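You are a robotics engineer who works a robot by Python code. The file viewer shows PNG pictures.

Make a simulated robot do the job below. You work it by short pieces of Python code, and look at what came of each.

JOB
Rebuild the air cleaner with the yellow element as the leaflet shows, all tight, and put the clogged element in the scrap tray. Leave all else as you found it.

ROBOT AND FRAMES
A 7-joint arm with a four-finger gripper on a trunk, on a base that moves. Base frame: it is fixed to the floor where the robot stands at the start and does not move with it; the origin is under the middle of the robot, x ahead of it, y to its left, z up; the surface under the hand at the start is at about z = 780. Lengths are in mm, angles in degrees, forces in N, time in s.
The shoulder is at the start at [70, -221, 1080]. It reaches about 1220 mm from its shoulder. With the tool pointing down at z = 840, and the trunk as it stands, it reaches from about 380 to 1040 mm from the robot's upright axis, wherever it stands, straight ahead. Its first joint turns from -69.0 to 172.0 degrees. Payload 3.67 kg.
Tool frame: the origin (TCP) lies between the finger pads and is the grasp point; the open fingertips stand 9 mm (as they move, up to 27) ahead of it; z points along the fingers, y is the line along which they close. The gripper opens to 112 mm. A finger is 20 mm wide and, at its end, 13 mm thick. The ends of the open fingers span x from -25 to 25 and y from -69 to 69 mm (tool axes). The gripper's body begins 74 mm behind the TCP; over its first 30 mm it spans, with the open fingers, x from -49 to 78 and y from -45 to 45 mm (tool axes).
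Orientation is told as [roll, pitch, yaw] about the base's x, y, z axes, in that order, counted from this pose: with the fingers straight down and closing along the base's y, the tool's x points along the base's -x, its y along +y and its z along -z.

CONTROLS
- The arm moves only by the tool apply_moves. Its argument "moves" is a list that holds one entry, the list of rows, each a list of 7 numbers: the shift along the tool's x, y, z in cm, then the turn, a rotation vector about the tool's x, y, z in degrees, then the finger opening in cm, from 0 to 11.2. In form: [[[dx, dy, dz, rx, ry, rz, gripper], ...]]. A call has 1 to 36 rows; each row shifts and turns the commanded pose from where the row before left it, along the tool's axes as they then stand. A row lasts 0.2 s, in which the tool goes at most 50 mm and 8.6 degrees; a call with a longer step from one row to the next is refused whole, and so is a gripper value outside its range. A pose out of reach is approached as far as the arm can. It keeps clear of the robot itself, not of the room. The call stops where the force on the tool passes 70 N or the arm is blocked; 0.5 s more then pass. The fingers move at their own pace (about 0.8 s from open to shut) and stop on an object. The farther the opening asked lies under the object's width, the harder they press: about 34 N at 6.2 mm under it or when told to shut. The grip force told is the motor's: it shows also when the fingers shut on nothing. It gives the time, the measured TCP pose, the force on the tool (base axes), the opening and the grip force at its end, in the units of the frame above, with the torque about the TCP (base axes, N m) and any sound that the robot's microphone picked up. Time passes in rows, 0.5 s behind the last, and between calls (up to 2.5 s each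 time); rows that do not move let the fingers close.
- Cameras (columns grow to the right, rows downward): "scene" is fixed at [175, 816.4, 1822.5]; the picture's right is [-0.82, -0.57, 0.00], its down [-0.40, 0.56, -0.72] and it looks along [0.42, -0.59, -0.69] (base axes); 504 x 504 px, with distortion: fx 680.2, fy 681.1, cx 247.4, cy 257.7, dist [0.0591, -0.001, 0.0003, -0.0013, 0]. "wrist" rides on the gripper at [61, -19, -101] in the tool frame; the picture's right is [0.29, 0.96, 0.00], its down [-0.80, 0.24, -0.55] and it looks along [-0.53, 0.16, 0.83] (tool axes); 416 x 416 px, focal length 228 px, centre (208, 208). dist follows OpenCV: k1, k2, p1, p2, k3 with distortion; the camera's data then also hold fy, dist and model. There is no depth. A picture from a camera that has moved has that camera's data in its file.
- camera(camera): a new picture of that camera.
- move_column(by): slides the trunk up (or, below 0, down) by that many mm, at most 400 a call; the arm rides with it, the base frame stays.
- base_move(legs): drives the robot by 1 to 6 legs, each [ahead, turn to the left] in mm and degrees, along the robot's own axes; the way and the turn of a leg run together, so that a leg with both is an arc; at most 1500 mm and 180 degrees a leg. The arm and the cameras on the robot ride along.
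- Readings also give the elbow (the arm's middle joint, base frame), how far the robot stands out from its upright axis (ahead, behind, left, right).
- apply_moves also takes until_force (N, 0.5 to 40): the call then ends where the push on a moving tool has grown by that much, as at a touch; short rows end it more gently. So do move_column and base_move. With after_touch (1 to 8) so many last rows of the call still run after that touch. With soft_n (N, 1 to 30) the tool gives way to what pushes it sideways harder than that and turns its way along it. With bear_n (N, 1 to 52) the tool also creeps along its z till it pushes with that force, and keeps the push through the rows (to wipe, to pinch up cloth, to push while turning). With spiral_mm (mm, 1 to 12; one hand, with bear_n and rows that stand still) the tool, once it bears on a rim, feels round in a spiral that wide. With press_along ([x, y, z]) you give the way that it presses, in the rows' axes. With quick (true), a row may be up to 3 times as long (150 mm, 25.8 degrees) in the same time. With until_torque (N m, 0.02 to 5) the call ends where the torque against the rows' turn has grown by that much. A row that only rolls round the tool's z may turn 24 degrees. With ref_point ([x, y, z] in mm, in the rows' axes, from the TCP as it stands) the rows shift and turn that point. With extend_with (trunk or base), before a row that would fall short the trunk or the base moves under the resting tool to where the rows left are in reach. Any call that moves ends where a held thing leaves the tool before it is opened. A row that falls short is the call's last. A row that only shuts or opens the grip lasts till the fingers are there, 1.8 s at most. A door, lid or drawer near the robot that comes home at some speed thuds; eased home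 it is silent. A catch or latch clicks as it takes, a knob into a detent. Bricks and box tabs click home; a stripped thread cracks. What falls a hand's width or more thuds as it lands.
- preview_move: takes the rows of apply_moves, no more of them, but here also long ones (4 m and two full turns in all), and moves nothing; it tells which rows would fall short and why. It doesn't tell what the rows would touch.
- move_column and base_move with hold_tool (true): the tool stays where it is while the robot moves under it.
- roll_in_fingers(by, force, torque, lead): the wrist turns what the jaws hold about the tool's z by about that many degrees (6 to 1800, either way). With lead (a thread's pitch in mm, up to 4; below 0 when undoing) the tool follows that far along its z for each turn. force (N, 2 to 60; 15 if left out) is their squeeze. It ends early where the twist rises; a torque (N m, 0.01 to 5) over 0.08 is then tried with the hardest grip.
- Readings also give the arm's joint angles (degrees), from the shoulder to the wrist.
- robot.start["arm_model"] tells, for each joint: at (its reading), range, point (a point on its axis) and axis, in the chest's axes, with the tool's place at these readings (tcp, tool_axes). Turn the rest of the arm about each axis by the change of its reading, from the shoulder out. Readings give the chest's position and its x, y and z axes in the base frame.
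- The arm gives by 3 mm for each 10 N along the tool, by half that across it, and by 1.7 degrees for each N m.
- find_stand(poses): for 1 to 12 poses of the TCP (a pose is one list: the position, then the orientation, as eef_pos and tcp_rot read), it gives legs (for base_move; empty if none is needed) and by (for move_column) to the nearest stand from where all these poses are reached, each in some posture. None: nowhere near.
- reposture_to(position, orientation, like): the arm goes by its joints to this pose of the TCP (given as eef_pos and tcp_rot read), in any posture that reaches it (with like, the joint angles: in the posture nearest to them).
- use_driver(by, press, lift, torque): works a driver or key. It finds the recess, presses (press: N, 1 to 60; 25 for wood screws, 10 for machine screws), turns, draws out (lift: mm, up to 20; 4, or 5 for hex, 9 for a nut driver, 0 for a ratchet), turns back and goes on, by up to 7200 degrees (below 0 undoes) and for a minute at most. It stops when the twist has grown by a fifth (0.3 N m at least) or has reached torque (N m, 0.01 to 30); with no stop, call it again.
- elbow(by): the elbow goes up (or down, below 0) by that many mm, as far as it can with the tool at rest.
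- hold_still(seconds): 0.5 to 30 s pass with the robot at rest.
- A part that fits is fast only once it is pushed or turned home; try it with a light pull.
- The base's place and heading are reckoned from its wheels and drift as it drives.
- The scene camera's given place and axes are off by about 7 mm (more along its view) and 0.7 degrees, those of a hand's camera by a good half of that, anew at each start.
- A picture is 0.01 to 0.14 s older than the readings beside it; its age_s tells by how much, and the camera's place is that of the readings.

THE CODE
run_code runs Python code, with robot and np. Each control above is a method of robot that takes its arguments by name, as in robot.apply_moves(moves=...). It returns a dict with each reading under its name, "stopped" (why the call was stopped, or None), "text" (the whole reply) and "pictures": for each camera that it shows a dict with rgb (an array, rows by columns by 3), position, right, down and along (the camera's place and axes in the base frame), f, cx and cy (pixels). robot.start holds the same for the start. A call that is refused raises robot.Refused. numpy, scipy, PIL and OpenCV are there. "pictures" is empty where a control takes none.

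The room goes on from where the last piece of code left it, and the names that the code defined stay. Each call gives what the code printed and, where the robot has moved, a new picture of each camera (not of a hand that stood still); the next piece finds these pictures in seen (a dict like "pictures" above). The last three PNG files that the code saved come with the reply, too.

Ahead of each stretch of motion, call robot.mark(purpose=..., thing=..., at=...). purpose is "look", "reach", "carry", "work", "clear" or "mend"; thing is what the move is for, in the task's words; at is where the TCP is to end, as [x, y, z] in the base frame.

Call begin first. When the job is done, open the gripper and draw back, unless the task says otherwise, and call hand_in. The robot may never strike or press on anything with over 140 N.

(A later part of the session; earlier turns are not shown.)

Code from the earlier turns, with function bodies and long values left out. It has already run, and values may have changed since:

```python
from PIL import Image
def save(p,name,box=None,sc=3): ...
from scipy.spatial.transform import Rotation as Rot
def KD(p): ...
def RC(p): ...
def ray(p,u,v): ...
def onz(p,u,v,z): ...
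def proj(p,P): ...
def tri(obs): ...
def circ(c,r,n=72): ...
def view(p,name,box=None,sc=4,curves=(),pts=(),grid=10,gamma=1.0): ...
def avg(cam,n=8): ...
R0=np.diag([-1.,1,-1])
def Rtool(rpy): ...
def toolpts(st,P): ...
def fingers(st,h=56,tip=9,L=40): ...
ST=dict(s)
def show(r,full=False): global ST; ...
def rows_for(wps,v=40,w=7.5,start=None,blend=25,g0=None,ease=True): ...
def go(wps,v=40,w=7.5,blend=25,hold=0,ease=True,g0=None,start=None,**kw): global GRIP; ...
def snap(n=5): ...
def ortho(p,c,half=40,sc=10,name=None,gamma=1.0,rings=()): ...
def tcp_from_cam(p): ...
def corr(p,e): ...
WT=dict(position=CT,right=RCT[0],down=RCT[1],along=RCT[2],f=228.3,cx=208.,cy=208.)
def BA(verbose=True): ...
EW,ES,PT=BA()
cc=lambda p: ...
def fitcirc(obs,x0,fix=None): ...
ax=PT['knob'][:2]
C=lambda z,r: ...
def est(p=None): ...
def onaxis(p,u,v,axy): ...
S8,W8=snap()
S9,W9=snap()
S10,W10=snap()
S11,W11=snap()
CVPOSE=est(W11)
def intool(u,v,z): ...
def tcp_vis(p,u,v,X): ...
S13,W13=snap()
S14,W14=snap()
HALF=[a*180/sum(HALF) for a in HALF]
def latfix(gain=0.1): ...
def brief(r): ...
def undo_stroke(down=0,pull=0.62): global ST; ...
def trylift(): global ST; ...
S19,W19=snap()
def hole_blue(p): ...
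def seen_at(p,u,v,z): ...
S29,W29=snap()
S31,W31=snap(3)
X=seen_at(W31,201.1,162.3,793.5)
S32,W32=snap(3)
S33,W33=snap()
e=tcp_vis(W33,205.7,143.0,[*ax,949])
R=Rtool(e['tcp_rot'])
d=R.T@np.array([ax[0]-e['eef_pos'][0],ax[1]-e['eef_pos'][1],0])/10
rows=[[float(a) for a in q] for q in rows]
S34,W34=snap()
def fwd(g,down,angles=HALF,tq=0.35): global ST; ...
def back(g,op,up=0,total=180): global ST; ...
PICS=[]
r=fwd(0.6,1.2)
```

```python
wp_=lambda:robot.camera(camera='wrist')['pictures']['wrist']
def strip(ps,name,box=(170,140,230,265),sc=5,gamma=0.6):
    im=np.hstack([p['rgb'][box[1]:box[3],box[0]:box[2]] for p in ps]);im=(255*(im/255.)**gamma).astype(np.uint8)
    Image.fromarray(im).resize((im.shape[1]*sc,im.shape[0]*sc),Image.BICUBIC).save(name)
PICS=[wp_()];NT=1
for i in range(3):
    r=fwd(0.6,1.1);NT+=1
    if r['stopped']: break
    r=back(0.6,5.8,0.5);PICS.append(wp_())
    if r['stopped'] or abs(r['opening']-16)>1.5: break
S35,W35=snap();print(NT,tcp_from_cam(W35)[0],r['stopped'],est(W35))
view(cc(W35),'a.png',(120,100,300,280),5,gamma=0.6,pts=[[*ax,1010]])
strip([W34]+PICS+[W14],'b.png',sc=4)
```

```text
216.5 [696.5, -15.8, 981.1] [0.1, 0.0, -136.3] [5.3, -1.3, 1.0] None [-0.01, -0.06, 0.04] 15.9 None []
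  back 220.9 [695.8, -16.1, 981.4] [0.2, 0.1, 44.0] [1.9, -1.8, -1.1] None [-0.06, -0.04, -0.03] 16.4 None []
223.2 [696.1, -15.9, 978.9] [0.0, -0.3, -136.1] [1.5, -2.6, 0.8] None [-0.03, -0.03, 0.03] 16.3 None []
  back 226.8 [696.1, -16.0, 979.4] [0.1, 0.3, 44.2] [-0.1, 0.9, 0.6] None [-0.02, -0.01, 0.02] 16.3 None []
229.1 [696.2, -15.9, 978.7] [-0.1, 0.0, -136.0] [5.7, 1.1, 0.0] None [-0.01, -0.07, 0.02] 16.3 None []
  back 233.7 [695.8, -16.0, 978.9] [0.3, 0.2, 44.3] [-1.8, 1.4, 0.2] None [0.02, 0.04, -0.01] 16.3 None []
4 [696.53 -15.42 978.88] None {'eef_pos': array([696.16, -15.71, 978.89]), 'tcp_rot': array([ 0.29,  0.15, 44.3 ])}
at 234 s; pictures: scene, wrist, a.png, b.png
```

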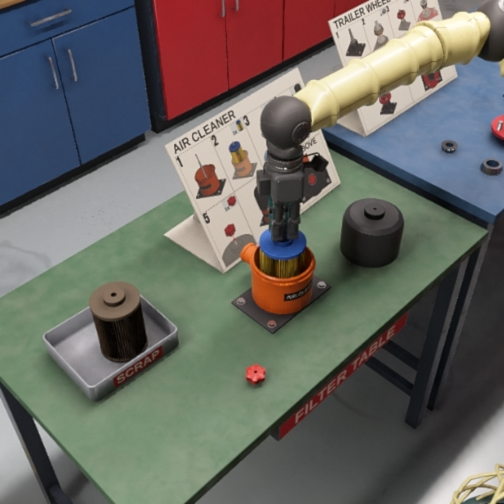

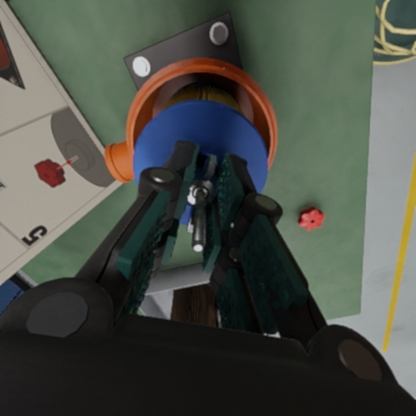

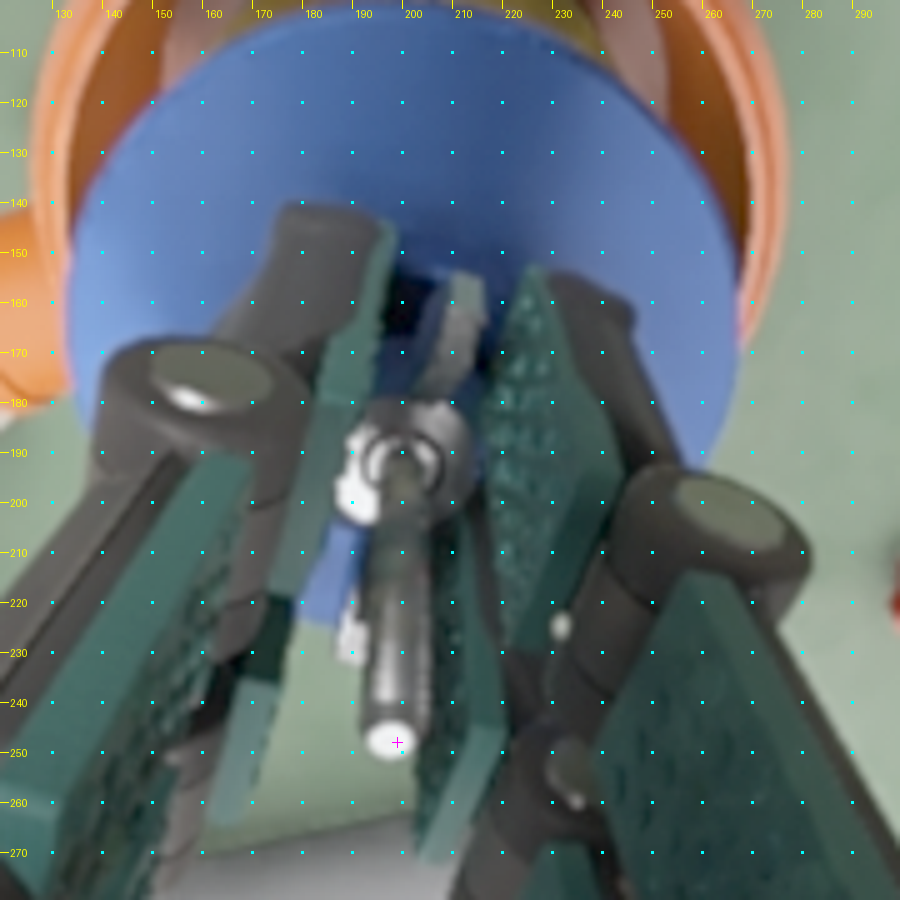

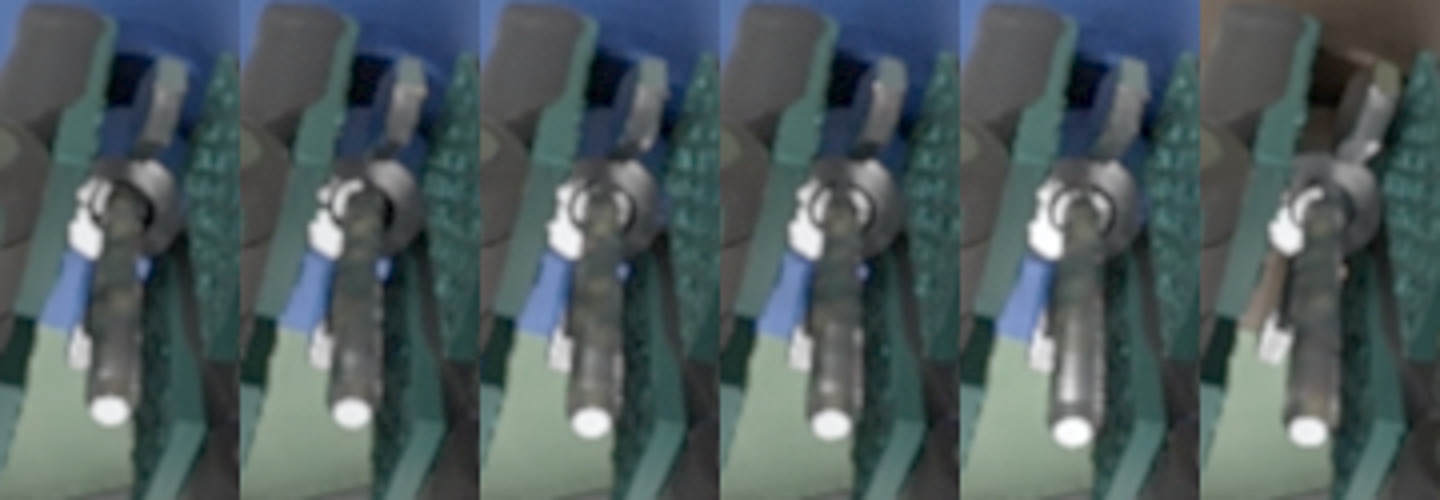

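```python
SLOW=[8]+[12.3]*13+[12.1]
for i in range(4):
    r=fwd(0.6,0.6,SLOW,0.3);NT+=1
    if r['stopped']: break
    r=back(0.6,5.8,0.3);PICS.append(wp_())
    if r['stopped'] or abs(r['opening']-16)>1.5: break
S36,W36=snap();print(NT,tcp_from_cam(W36)[0],r['stopped'],est(W36));print(r['text'])
view(cc(W36),'a.png',(120,100,300,280),5,gamma=0.6,pts=[[*ax,1010]])
```

```text
237.1 [696.8, -16.3, 978.0] [0.0, -0.4, -136.0] [-1.9, -2.3, -0.8] None [-0.07, -0.09, 0.03] 16.3 None []
  back 240.4 [696.1, -14.7, 979.7] [0.0, 0.1, 44.2] [1.1, -0.6, 0.0] None [-0.04, -0.03, 0.04] 16.3 None []
244.3 [696.1, -16.2, 978.6] [0.0, -0.2, -135.5] [-1.6, 1.2, 1.3] None [0.02, 0.03, -0.05] 16.3 None []
  back 248.4 [695.7, -15.5, 981.1] [0.0, 0.0, 44.3] [1.3, -0.9, 0.7] None [-0.03, -0.05, 0.02] 15.2 None []
249.6 [695.8, -15.3, 981.2] [-0.1, 0.2, 19.9] [0.7, -1.4, 0.4] None [0.06, 0.02, -0.23] 15.2 stopped in row 4: the torque grew by the amount asked; the commanded pose is now the measured one []
7 [695.53 -13.97 981.31] stopped in row 4: the torque grew by the amount asked; the commanded pose is now the measured one {'eef_pos': array([695.67, -14.64, 981.26]), 'tcp_rot': array([-0.13,  0.21, 19.91])}
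time: 249.6
eef_pos: [695.8, -15.3, 981.2]
tcp_rot: [-0.1, 0.2, 19.9]
wrist_force: [0.7, -1.4, 0.4]
ft_torque: [0.06, 0.02, -0.23]
opening: 15.2
grasp_force: 30.8
joint angles: [111.5, 30.6, 77.1, 104.4, 107.6, 84.3, -129.1]
elbow: [505.3, -456.1, 1241.8]
joints allow a turn about the tool's z of: [340.0, -40.0]
trunk travel left (down, up): [-528.0, 312.0]
robot x, y, heading: [0.8, -0.1, 0.1]
stands out: [751.0, 280.0, 300.0, 538.0]
chest position: [-0.2, -0.0, 1077.5]
chest axes: [[1.0, 0.0001, -0.0001], [-0.0001, 1.0, 0.0003], [0.0001, -0.0003, 1.0]]
stopped in row 4: the torque grew by the amount asked; the commanded pose is now the measured one
at 250 s; pictures: scene, wrist, a.png
```

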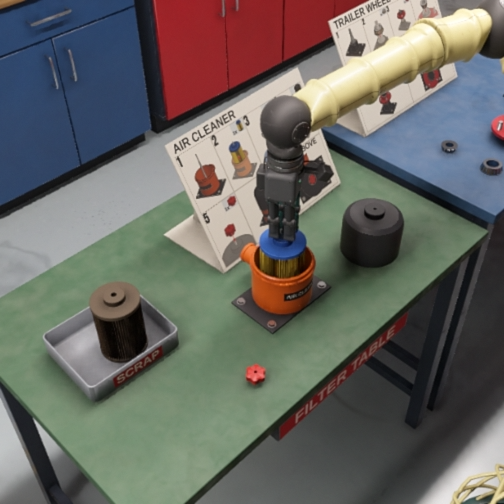

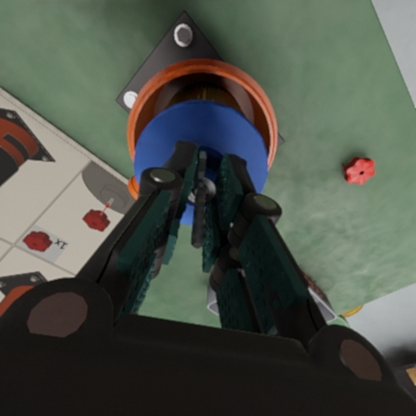

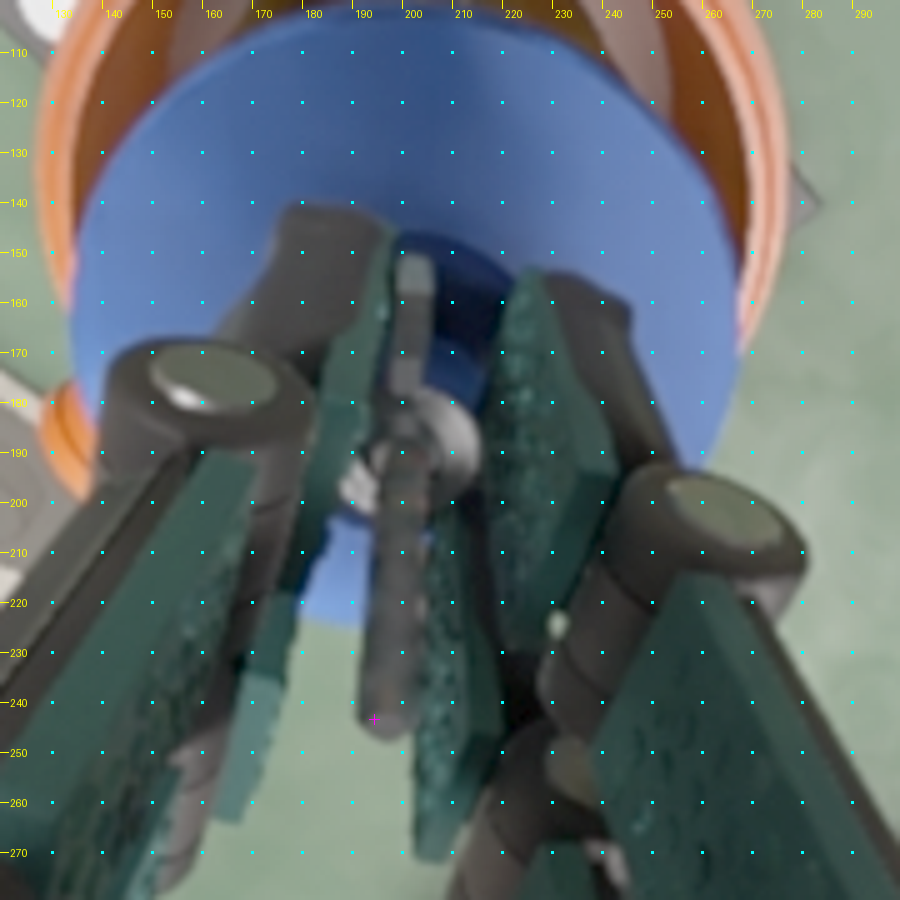

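```python
r=fwd(0.6,0.0,[3.5]*32,0.55)
S37,W37=snap();print(r['text'])
view(cc(W37),'a.png',(120,100,300,280),5,gamma=0.6)
```

```text
251.5 [695.9, -15.4, 981.2] [-0.1, 0.3, 7.4] [-1.5, -0.8, 2.8] None [0.16, 0.06, 0.18] 15.2 stopped in row 5: the torque grew by the amount asked; the commanded pose is now the measured one []
time: 251.5
eef_pos: [695.9, -15.4, 981.2]
tcp_rot: [-0.1, 0.3, 7.4]
wrist_force: [-1.5, -0.8, 2.8]
ft_torque: [0.16, 0.06, 0.18]
opening: 15.2
grasp_force: 30.3
joint angles: [112.4, 30.4, 75.9, 104.4, 108.4, 83.3, -117.0]
elbow: [504.5, -456.4, 1247.9]
joints allow a turn about the tool's z of: [320.0, -50.0]
trunk travel left (down, up): [-526.0, 314.0]
robot x, y, heading: [0.8, -0.1, 0.1]
stands out: [752.0, 280.0, 300.0, 537.0]
chest position: [-0.2, -0.0, 1077.6]
chest axes: [[1.0, 0.0001, -0.0001], [-0.0001, 1.0, 0.0003], [0.0001, -0.0003, 1.0]]
stopped in row 5: the torque grew by the amount asked; the commanded pose is now the measured one
at 251 s; pictures: scene, wrist, a.png
```

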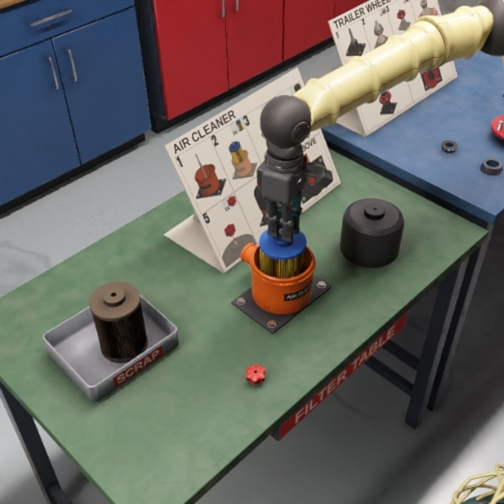

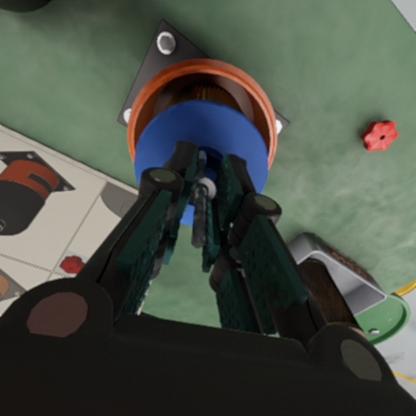

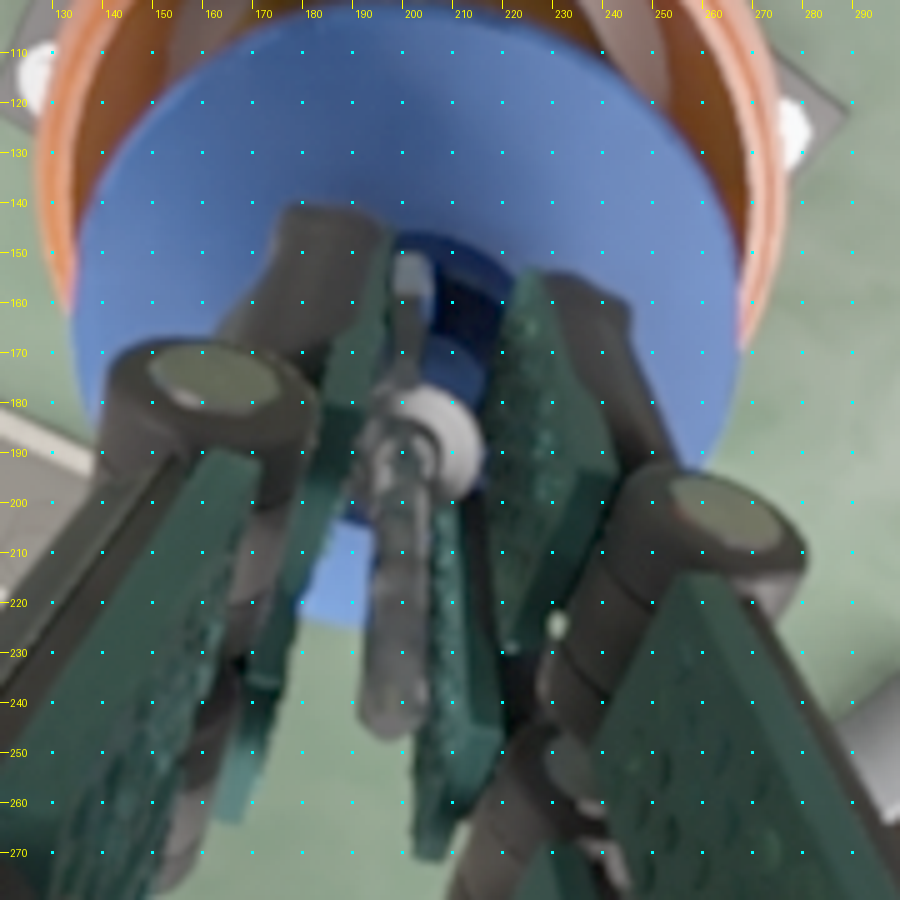

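```python
r=fwd(0.6,0.0,[2.5]*20,0.6)
S38,W38=snap();print(r['text'])
strip([W36,W37,W38],'a.png',sc=7)
```

```text
253.1 [695.9, -15.5, 981.3] [0.1, 0.2, 1.5] [-1.8, 2.1, 0.2] None [0.04, -0.2, 0.29] 15.6 stopped in row 4: the torque grew by the amount asked; the commanded pose is now the measured one []
time: 253.1
eef_pos: [695.9, -15.5, 981.3]
tcp_rot: [0.1, 0.2, 1.5]
wrist_force: [-1.8, 2.1, 0.2]
ft_torque: [0.04, -0.2, 0.29]
opening: 15.6
grasp_force: 30.7
joint angles: [112.9, 30.4, 75.3, 104.4, 108.8, 82.8, -111.3]
elbow: [503.5, -452.9, 1249.6]
joints allow a turn about the tool's z of: [320.0, -60.0]
trunk travel left (down, up): [-526.0, 314.0]
robot x, y, heading: [0.8, -0.1, 0.1]
stands out: [752.0, 280.0, 300.0, 538.0]
chest position: [-0.2, 0.1, 1077.6]
chest axes: [[1.0, 0.0, -0.0001], [0.0, 1.0, 0.0002], [0.0001, -0.0002, 1.0]]
stopped in row 4: the torque grew by the amount asked; the commanded pose is now the measured one
at 253 s; pictures: scene, wrist, a.png
```

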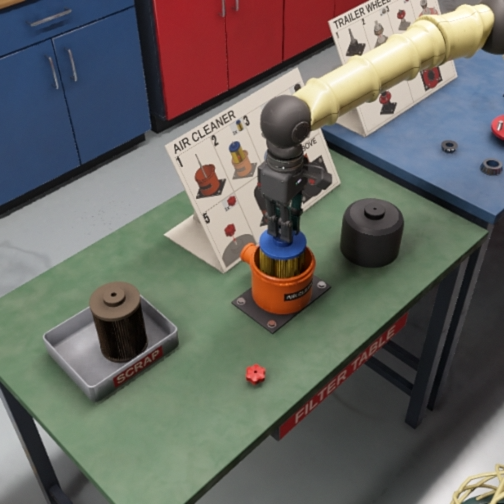

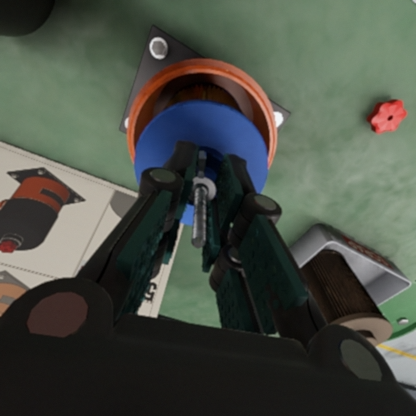

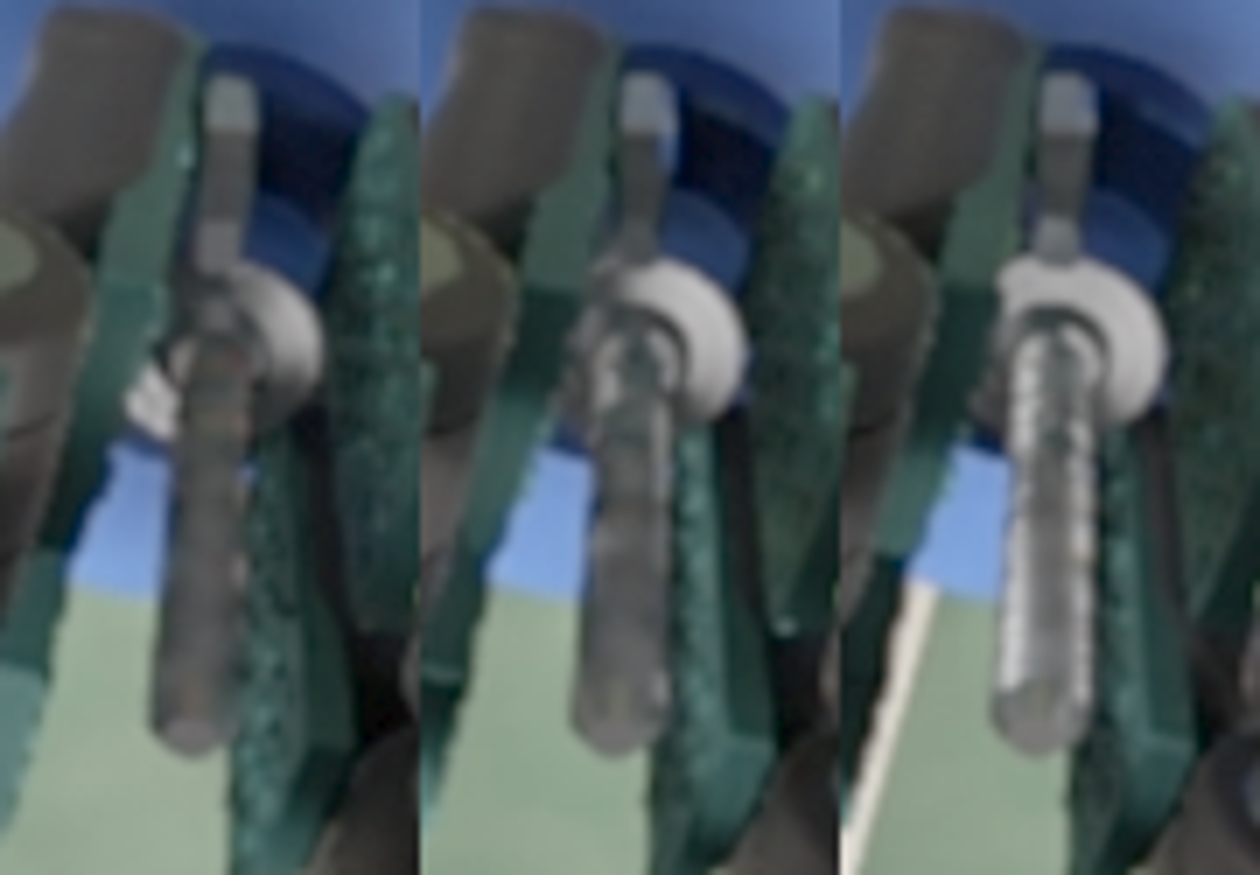

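```python
robot.mark(purpose='clear',thing='wing nut',at=[696,-15,1060])
r=show(robot.apply_moves(moves=[[[0,0,0,0,0,0,5.6]]]));GRIP=56
S39,W39=snap(3)
CVP=CVPOSE['eef_pos']
robot.mark(purpose='reach',thing='cover of the air cleaner',at=[float(a) for a in CVP])
e=est()
r=go([([*ax,1062],[0,0,0],56),([CVP[0]+18,CVP[1]+55,1055],[0,0,0],56),([CVP[0],CVP[1],1000],[0,0,0],56),([CVP[0],CVP[1],945],[0,0,0],56)],v=40,start=e,blend=18)
S40,W40=snap(3);print(tcp_from_cam(W40)[0],r['stopped'],est(W40))
view(cc(W40),'a.png',(130,90,280,240),6,gamma=0.6,curves=[circ([CVP[0],CVP[1],893.3],21.3),circ([CVP[0],CVP[1],882.6],52)],pts=[[CVP[0],CVP[1],893.3]])
im=np.hstack([S11['rgb'][200:290,245:320],S40['rgb'][200:290,245:320]]);Image.fromarray(im).resize((150*8,720),Image.BICUBIC).save('b.png')
```

```text
time: 253.9
eef_pos: [696.2, -16.0, 981.1]
tcp_rot: [0.2, 0.3, 1.2]
wrist_force: [0.0, 0.1, -1.0]
mean force: [-0.27, 0.57, 0.35]
ft_torque: [0.0, 0.02, 0.0]
opening: 55.8
grasp_force: 0.1
joint angles: [112.9, 30.4, 75.2, 104.4, 108.8, 82.7, -110.9]
joints allow a turn about the tool's z of: [320.0, -60.0]
time: 256.9
eef_pos: [614.0, -252.1, 945.3]
tcp_rot: [-0.2, 0.0, 0.2]
wrist_force: [0.1, 1.1, -0.6]
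ft_torque: [-0.03, 0.02, 0.01]
opening: 55.8
grasp_force: 0.1
joint angles: [115.8, 58.8, 70.3, 121.7, 102.3, 85.7, -120.2]
joints allow a turn about the tool's z of: [340.0, -50.0]
[ 613.74 -251.29  944.65] None {'eef_pos': array([ 613.87, -251.69,  944.97]), 'tcp_rot': array([-0.24, -0.06,  0.24])}
at 257 s; pictures: scene, wrist, a.png, b.png
```

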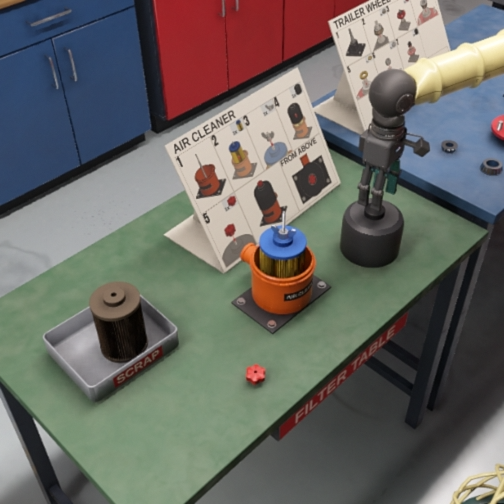

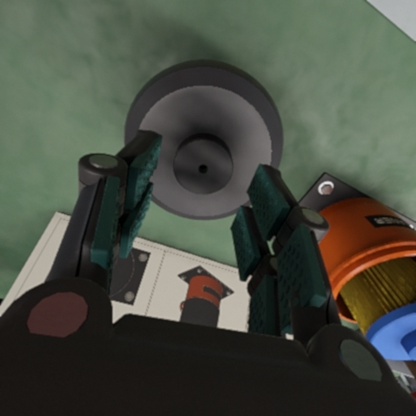

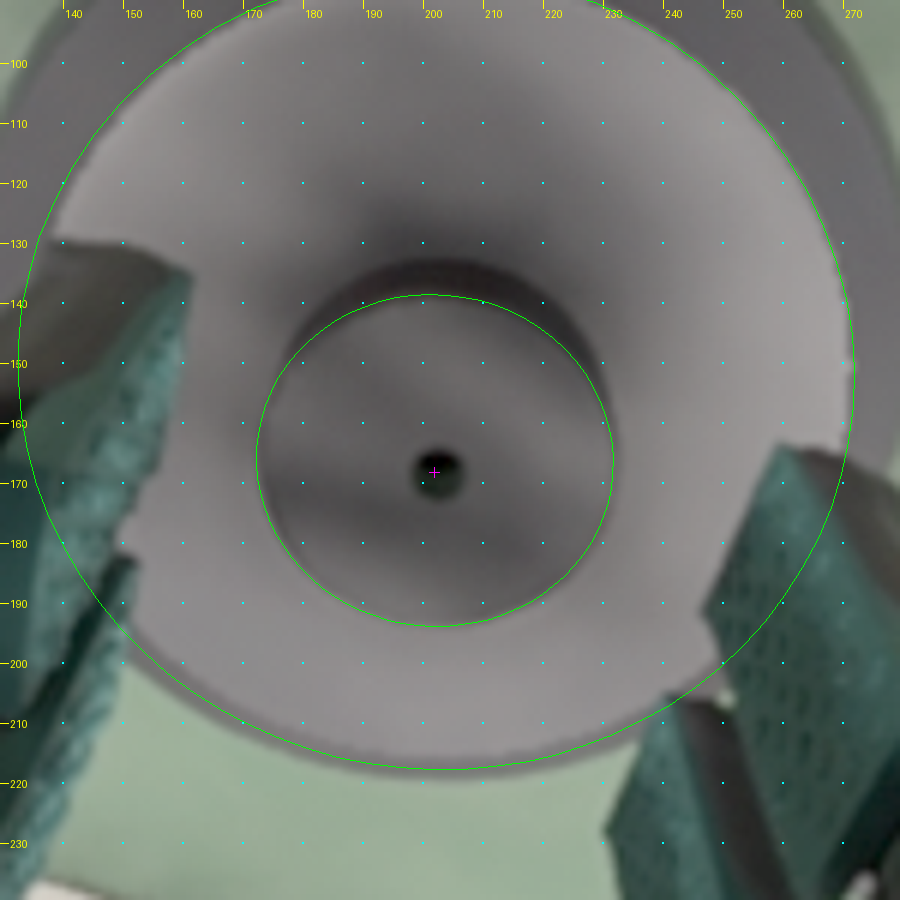

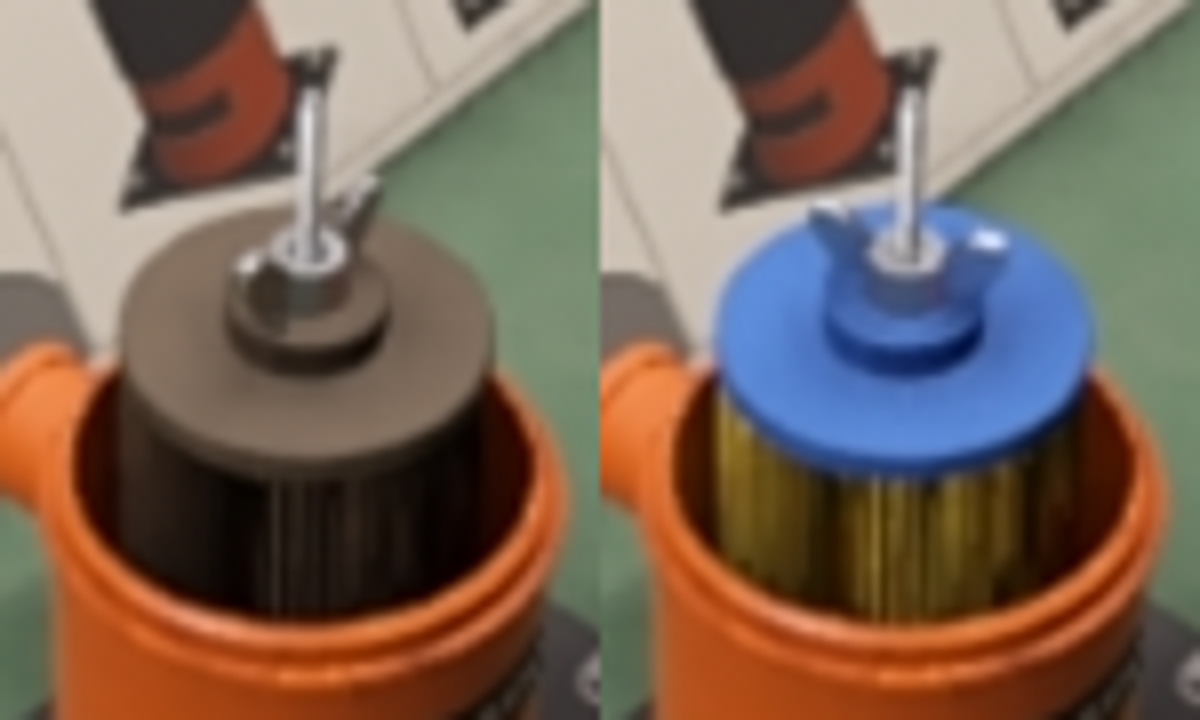

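```python
X=seen_at(W40,202.5,168.6,893.3);print(X)
r=go([([X[0],X[1],932],[0,0,0],56),([X[0],X[1],910.7],[0,0,0],53)],v=16,start=est(W40),blend=5)
r=show(robot.apply_moves(moves=[[[0,0,0,0,0,0,3.0],[0,0,0,0,0,0,3.0]]]));GRIP=30
S41,W41=snap(3);e=est(W41);print(e);CVGRIP=e
if 40.5<r['opening']<44 and np.linalg.norm(r['wrist_force'])<10:
    robot.mark(purpose='carry',thing='cover of the air cleaner',at=[696,-15.2,1011])
    r=go([([X[0],X[1],1168],[0,0,0],30),([*ax,1168],[0,0,0],30),([*ax,1150],[0,0,0],30)],v=36,start=e,blend=60)
S42,W42=snap();print(tcp_from_cam(W42)[0],r['stopped'],est(W42))
strip([W10,W41,W42],'a.png',box=(100,30,300,250),sc=2)
view(cc(S42),'b.png',(225,120,345,340),5,gamma=0.7,curves=[C(1021,64.5)])
```

```text
[ 614.98 -250.75  893.3 ]
time: 258.1
eef_pos: [616.2, -251.1, 909.8]
tcp_rot: [0.2, 0.4, -0.2]
wrist_force: [-0.7, 0.3, 0.1]
ft_torque: [-0.01, 0.01, 0.0]
opening: 52.3
grasp_force: 0.0
joint angles: [112.7, 58.8, 69.7, 121.8, 99.8, 83.4, -119.4]
joints allow a turn about the tool's z of: [290.0, -50.0]
time: 258.9
eef_pos: [616.5, -251.0, 909.6]
tcp_rot: [0.2, 0.4, -0.2]
wrist_force: [1.4, -0.2, 0.8]
mean force: [0.1, -0.01, 0.38]
ft_torque: [0.06, -0.13, -0.01]
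opening: 42.8
grasp_force: 34.0
joint angles: [112.7, 58.8, 69.6, 121.8, 99.8, 83.4, -119.4]
joints allow a turn about the tool's z of: [290.0, -50.0]
{'eef_pos': array([ 616.55, -250.88,  910.42]), 'tcp_rot': array([ 0.16,  0.34, -0.23])}
time: 262.8
eef_pos: [693.6, -13.3, 1152.8]
tcp_rot: [0.0, 0.0, 0.2]
wrist_force: [-0.3, -0.5, -1.9]
ft_torque: [-0.01, -0.02, 0.03]
opening: 42.8
grasp_force: 33.4
joint angles: [123.0, 28.5, 79.7, 96.7, 119.2, 92.8, -114.0]
joints allow a turn about the tool's z of: [320.0, -60.0]
[ 692.94  -11.04 1152.28] None {'eef_pos': array([ 693.27,  -12.17, 1152.54]), 'tcp_rot': array([ 0.01, -0.03,  0.21])}
at 263 s; pictures: scene, wrist, a.png, b.png
```

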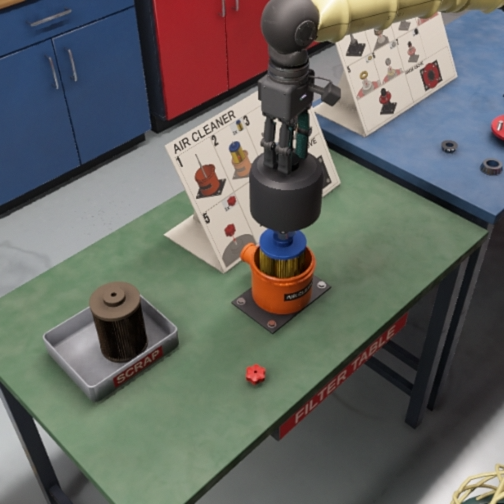

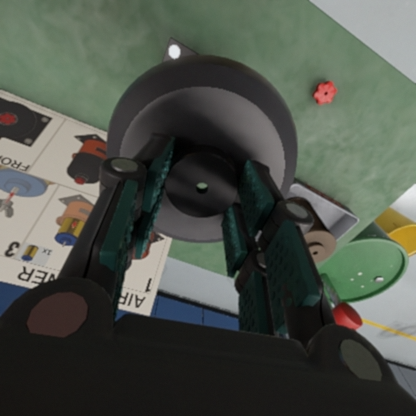

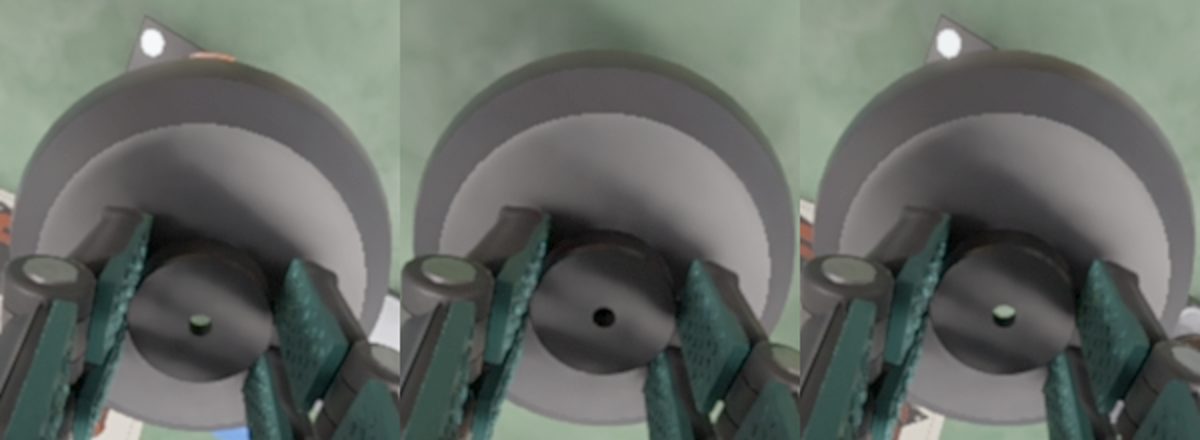

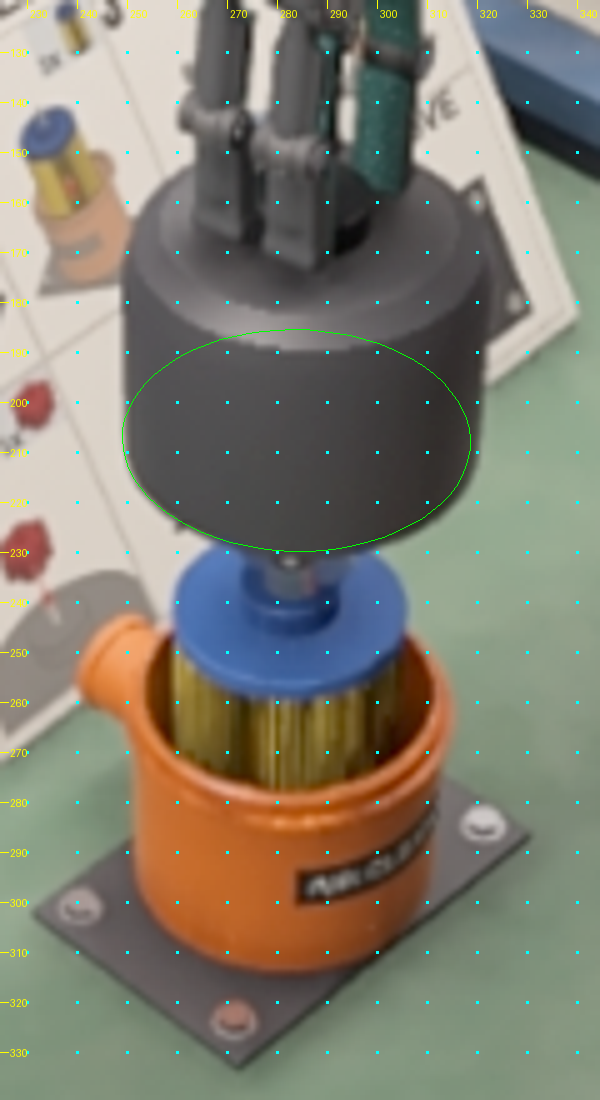

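```python
view(cc(W41),'b.png',(185,172,217,204),20,gamma=0.6,grid=2)
view(cc(W11),'c.png',(185,172,217,204),20,gamma=0.6,grid=2)
def darkc(p,u,v,rad=8):
    g=p['rgb'].astype(float).mean(2);yy,xx=np.mgrid[:g.shape[0],:g.shape[1]];m=np.hypot(xx-u,yy-v)<rad
    lo=np.percentile(g[m],15);hi=np.percentile(g[m],70);w=np.clip((hi-g)/(hi-lo),0,1)*m;w=np.clip((w-.25)/.5,0,1);return (w*xx).sum()/w.sum(),(w*yy).sum()/w.sum()
h0=darkc(W11,200,193);h1=darkc(W41,202,188.5);print(h0,h1,intool(*h0,17),intool(*h1,17))
off=intool(*h1,16.8);ORI=[0.16,0.34,0]
tgt=np.array([ax[0]-0.1,ax[1]-0.2])-(Rtool(ORI)@off)[:2];print(tgt)
r=go([([*tgt,1120],ORI,30),([*tgt,1050],ORI,30)],v=20,start=est(W42),blend=10)
S43,W43=snap();print(tcp_from_cam(W43)[0],r['stopped'],est(W43))
view(cc(S43),'a.png',(235,160,335,320),7,gamma=0.7,curves=[C(921,64.5),C(1022,52)])
```

```text
(np.float64(199.4658864090002), np.float64(193.02848847759026)) (np.float64(201.38791263963853), np.float64(188.4295217773315)) [-1.6   0.02 17.  ] [ 1.72  0.26 17.  ]
[697.92 -15.61]
time: 264.6
eef_pos: [700.7, -18.2, 1048.5]
tcp_rot: [0.2, -0.2, -0.2]
wrist_force: [-0.3, 0.4, -2.3]
ft_torque: [0.0, -0.02, -0.02]
opening: 42.8
grasp_force: 34.0
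joint angles: [117.9, 29.8, 75.9, 101.6, 113.5, 85.8, -111.7]
joints allow a turn about the tool's z of: [320.0, -60.0]
[ 700.37  -16.1  1048.35] None {'eef_pos': array([ 700.54,  -17.15, 1048.43]), 'tcp_rot': array([ 0.1 , -0.17, -0.29])}
at 265 s; pictures: scene, wrist, b.png, c.png, a.png
```

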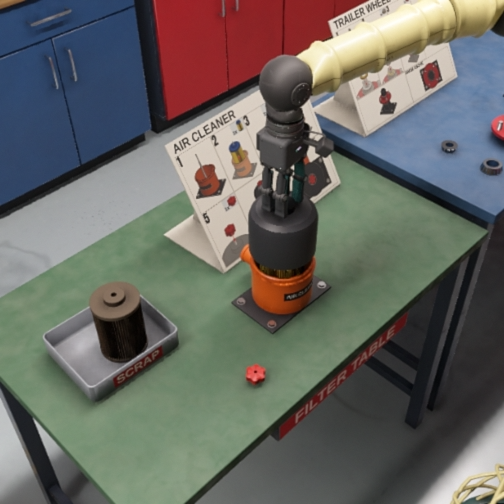

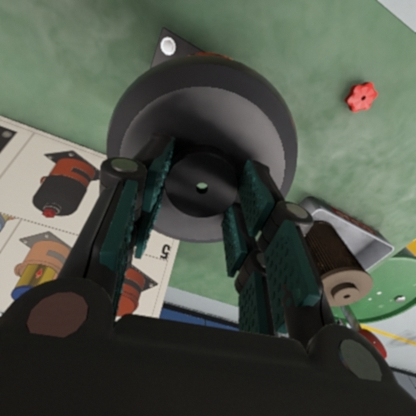

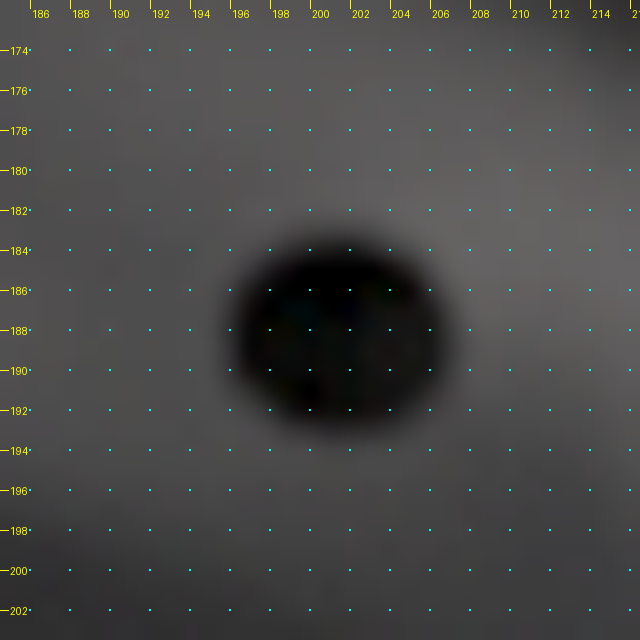

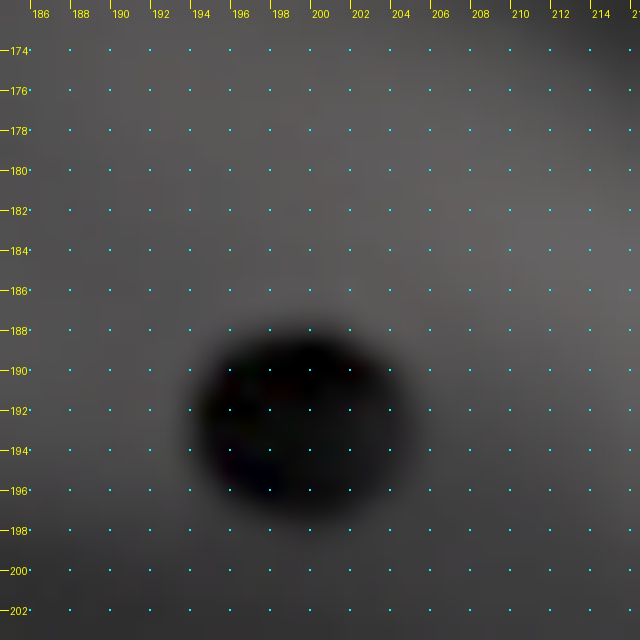

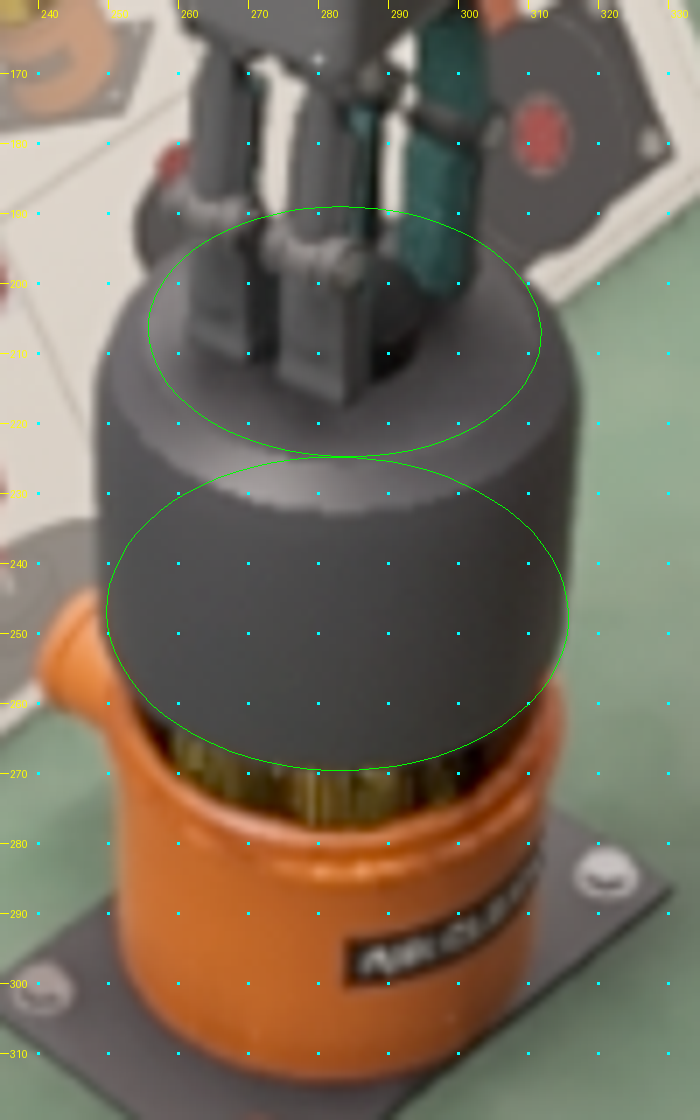

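```python
def blob(p,P,kind,rad=13):
    u,v=proj(cc(p),P)[0];im=p['rgb'].astype(float);yy,xx=np.mgrid[:416,:416]
    for it in range(2):
        m=np.hypot(xx-u,yy-v)<rad
        g=im.mean(2) if kind=='w' else im[...,0]-im[...,1]
        lo=np.percentile(g[m],25);hi=np.percentile(g[m],85);w=np.clip(((g-lo)/(hi-lo)-.3)/.4,0,1)*m
        u,v=(w*xx).sum()/w.sum(),(w*yy).sum()/w.sum()
    return u,v
B3=np.r_[2*ax-PT['b2'][:2],787];KP=np.array([620.3,190.2,798])
ref=[(W8,tcp_vis(W8,201.3,165.7,[*ax,1010])),(W19,tcp_vis(W19,198,166.2,[*ax,1010]))]
def hit(e,u,v,z):
    R=Rtool(e['tcp_rot']);q=corr(WT,EW);d=R@ray(q,u,v);o=e['eef_pos']+R@q['position'];return o+d*(z-o[2])/d[2]
b=[hit(e,*blob(p,B3,'w'),787) for p,e in ref];k=[hit(e,*blob(p,KP,'r',24),798) for p,e in ref];print(b,k)
B3=np.mean(b,0);KP=np.mean(k,0)
for p in(W9,W29,W42,W43):print(est(p)['eef_pos'],tcp_vis(p,*blob(p,B3,'w'),B3)['eef_pos'],tcp_vis(p,*blob(p,KP,'r',24),KP)['eef_pos'])
```

```text
[array([642.84, -80.45, 787.  ]), array([648.82, -84.56, 787.  ])] [array([624.26, 186.76, 798.  ]), array([607.49, 181.51, 798.  ])]
[ 698.06  -16.33 1030.09] [ 699.75  -11.18 1030.09] [ 690.4   -33.65 1030.09]
[ 698.13  -17.02 1052.32] [ 695.69  -10.94 1052.32] [ 708.06  -10.85 1052.32]
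[ 696.82  -14.62 1100.39] [ 700.37  -19.28 1100.39] [ 686.54    5.43 1100.39]
[ 700.54  -17.15 1048.43] [ 705.15  -16.52 1048.43] [ 694.77  -22.18 1048.43]
at 265 s; pictures: none, as the robot has not moved
```

```python
def est(p=None):
    p=p or robot.camera(camera='wrist')['pictures']['wrist'];st=p.get('st',ST)
    t,R=tcp_from_cam(p);e=Rot.from_matrix(R@R0).as_euler('xyz',degrees=True)
    d=(np.array(st['tcp_rot'])-e+180)%360-180
    return dict(eef_pos=(t+np.array(st['eef_pos']))/2,tcp_rot=e+d/2)
B3=np.r_[2*ax-PT['b2'][:2],787];KP=np.array([620.3,190.2,798])
ref=[(W8,tcp_vis(W8,201.3,165.7,[*ax,1010])),(W19,tcp_vis(W19,198,166.2,[*ax,1010]))]
b=[hit(e,*blob(p,B3,'w'),787) for p,e in ref];k=[hit(e,*blob(p,KP,'r',24),798) for p,e in ref];print(b,k)
B3=np.mean(b,0);KP=np.mean(k,0)
for p in(W9,W29,W42,W43):print(est(p)['eef_pos'],tcp_vis(p,*blob(p,B3,'w'),B3)['eef_pos'],tcp_vis(p,*blob(p,KP,'r',24),KP)['eef_pos'])
print(np.abs(W43['rgb'][150:220,170:235].astype(int)-W42['rgb'][150:220,170:235]).mean())
```

```text
[array([640.05, -82.97, 787.  ]), array([640.31, -82.55, 787.  ])] [array([620.61, 189.62, 798.  ]), array([621.12, 189.92, 798.  ])]
[ 695.21  -15.28 1010.94] [ 694.73  -14.59 1010.94] [ 695.77  -14.69 1010.94]
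[ 696.08  -15.97 1056.42] [ 696.34  -14.83 1056.42] [ 696.64  -14.63 1056.42]
[ 693.27  -12.17 1152.54] [ 693.75  -12.65 1152.54] [ 693.55  -13.08 1152.54]
[ 700.54  -17.15 1048.43] [ 699.5   -16.77 1048.43] [ 699.76  -16.55 1048.43]
3.246080586080586
at 265 s; pictures: none, as the robot has not moved
```

```python
R=Rtool(est(W43)['tcp_rot']);d=R.T@np.array([-1.2,1.2,0])/10
rows=[[d[0]*.7,d[1]*.7,0.1,0,0.2,0,3.0],[d[0]*.3,d[1]*.3,0.2,0,0.1,0,3.0]]+[[0,0,0.25,0,0,0,3.0]]*17
rows=[[float(a) for a in q] for q in rows]
r=show(robot.apply_moves(moves=[rows],until_force=8))
S44,W44=snap();print(tcp_from_cam(W44)[0],r['stopped'],est(W44))
p=W44;print(tcp_vis(p,*blob(p,B3,'w'),B3)['eef_pos'],tcp_vis(p,*blob(p,KP,'r',24),KP)['eef_pos'])
strip([W9,W44],'a.png',box=(140,130,260,250),sc=5)
im=np.hstack([S9['rgb'][190:320,235:330],S44['rgb'][190:320,235:330]]);Image.fromarray(im).resize((190*6,780),Image.BICUBIC).save('b.png')
```

```text
time: 269.0
eef_pos: [697.2, -16.5, 1011.2]
tcp_rot: [0.3, 0.6, -0.3]
wrist_force: [0.3, -0.5, -1.9]
ft_torque: [0.02, -0.02, 0.02]
opening: 42.8
grasp_force: 33.4
joint angles: [115.3, 30.1, 75.3, 103.1, 111.5, 84.0, -110.8]
joints allow a turn about the tool's z of: [320.0, -60.0]
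stopped in row 19: the force on the tool changed by as much as was asked; the commanded pose now lies on the row's line, as far along as the tool got
[ 697.34  -15.73 1010.94] stopped in row 19: the force on the tool changed by as much as was asked; the commanded pose now lies on the row's line, as far along as the tool got {'eef_pos': array([ 697.27,  -16.12, 1011.07]), 'tcp_rot': array([ 0.21,  0.63, -0.31])}
[ 697.33  -15.85 1011.07] [ 697.73  -16.4  1011.07]
at 269 s; pictures: scene, wrist, a.png, b.png
```

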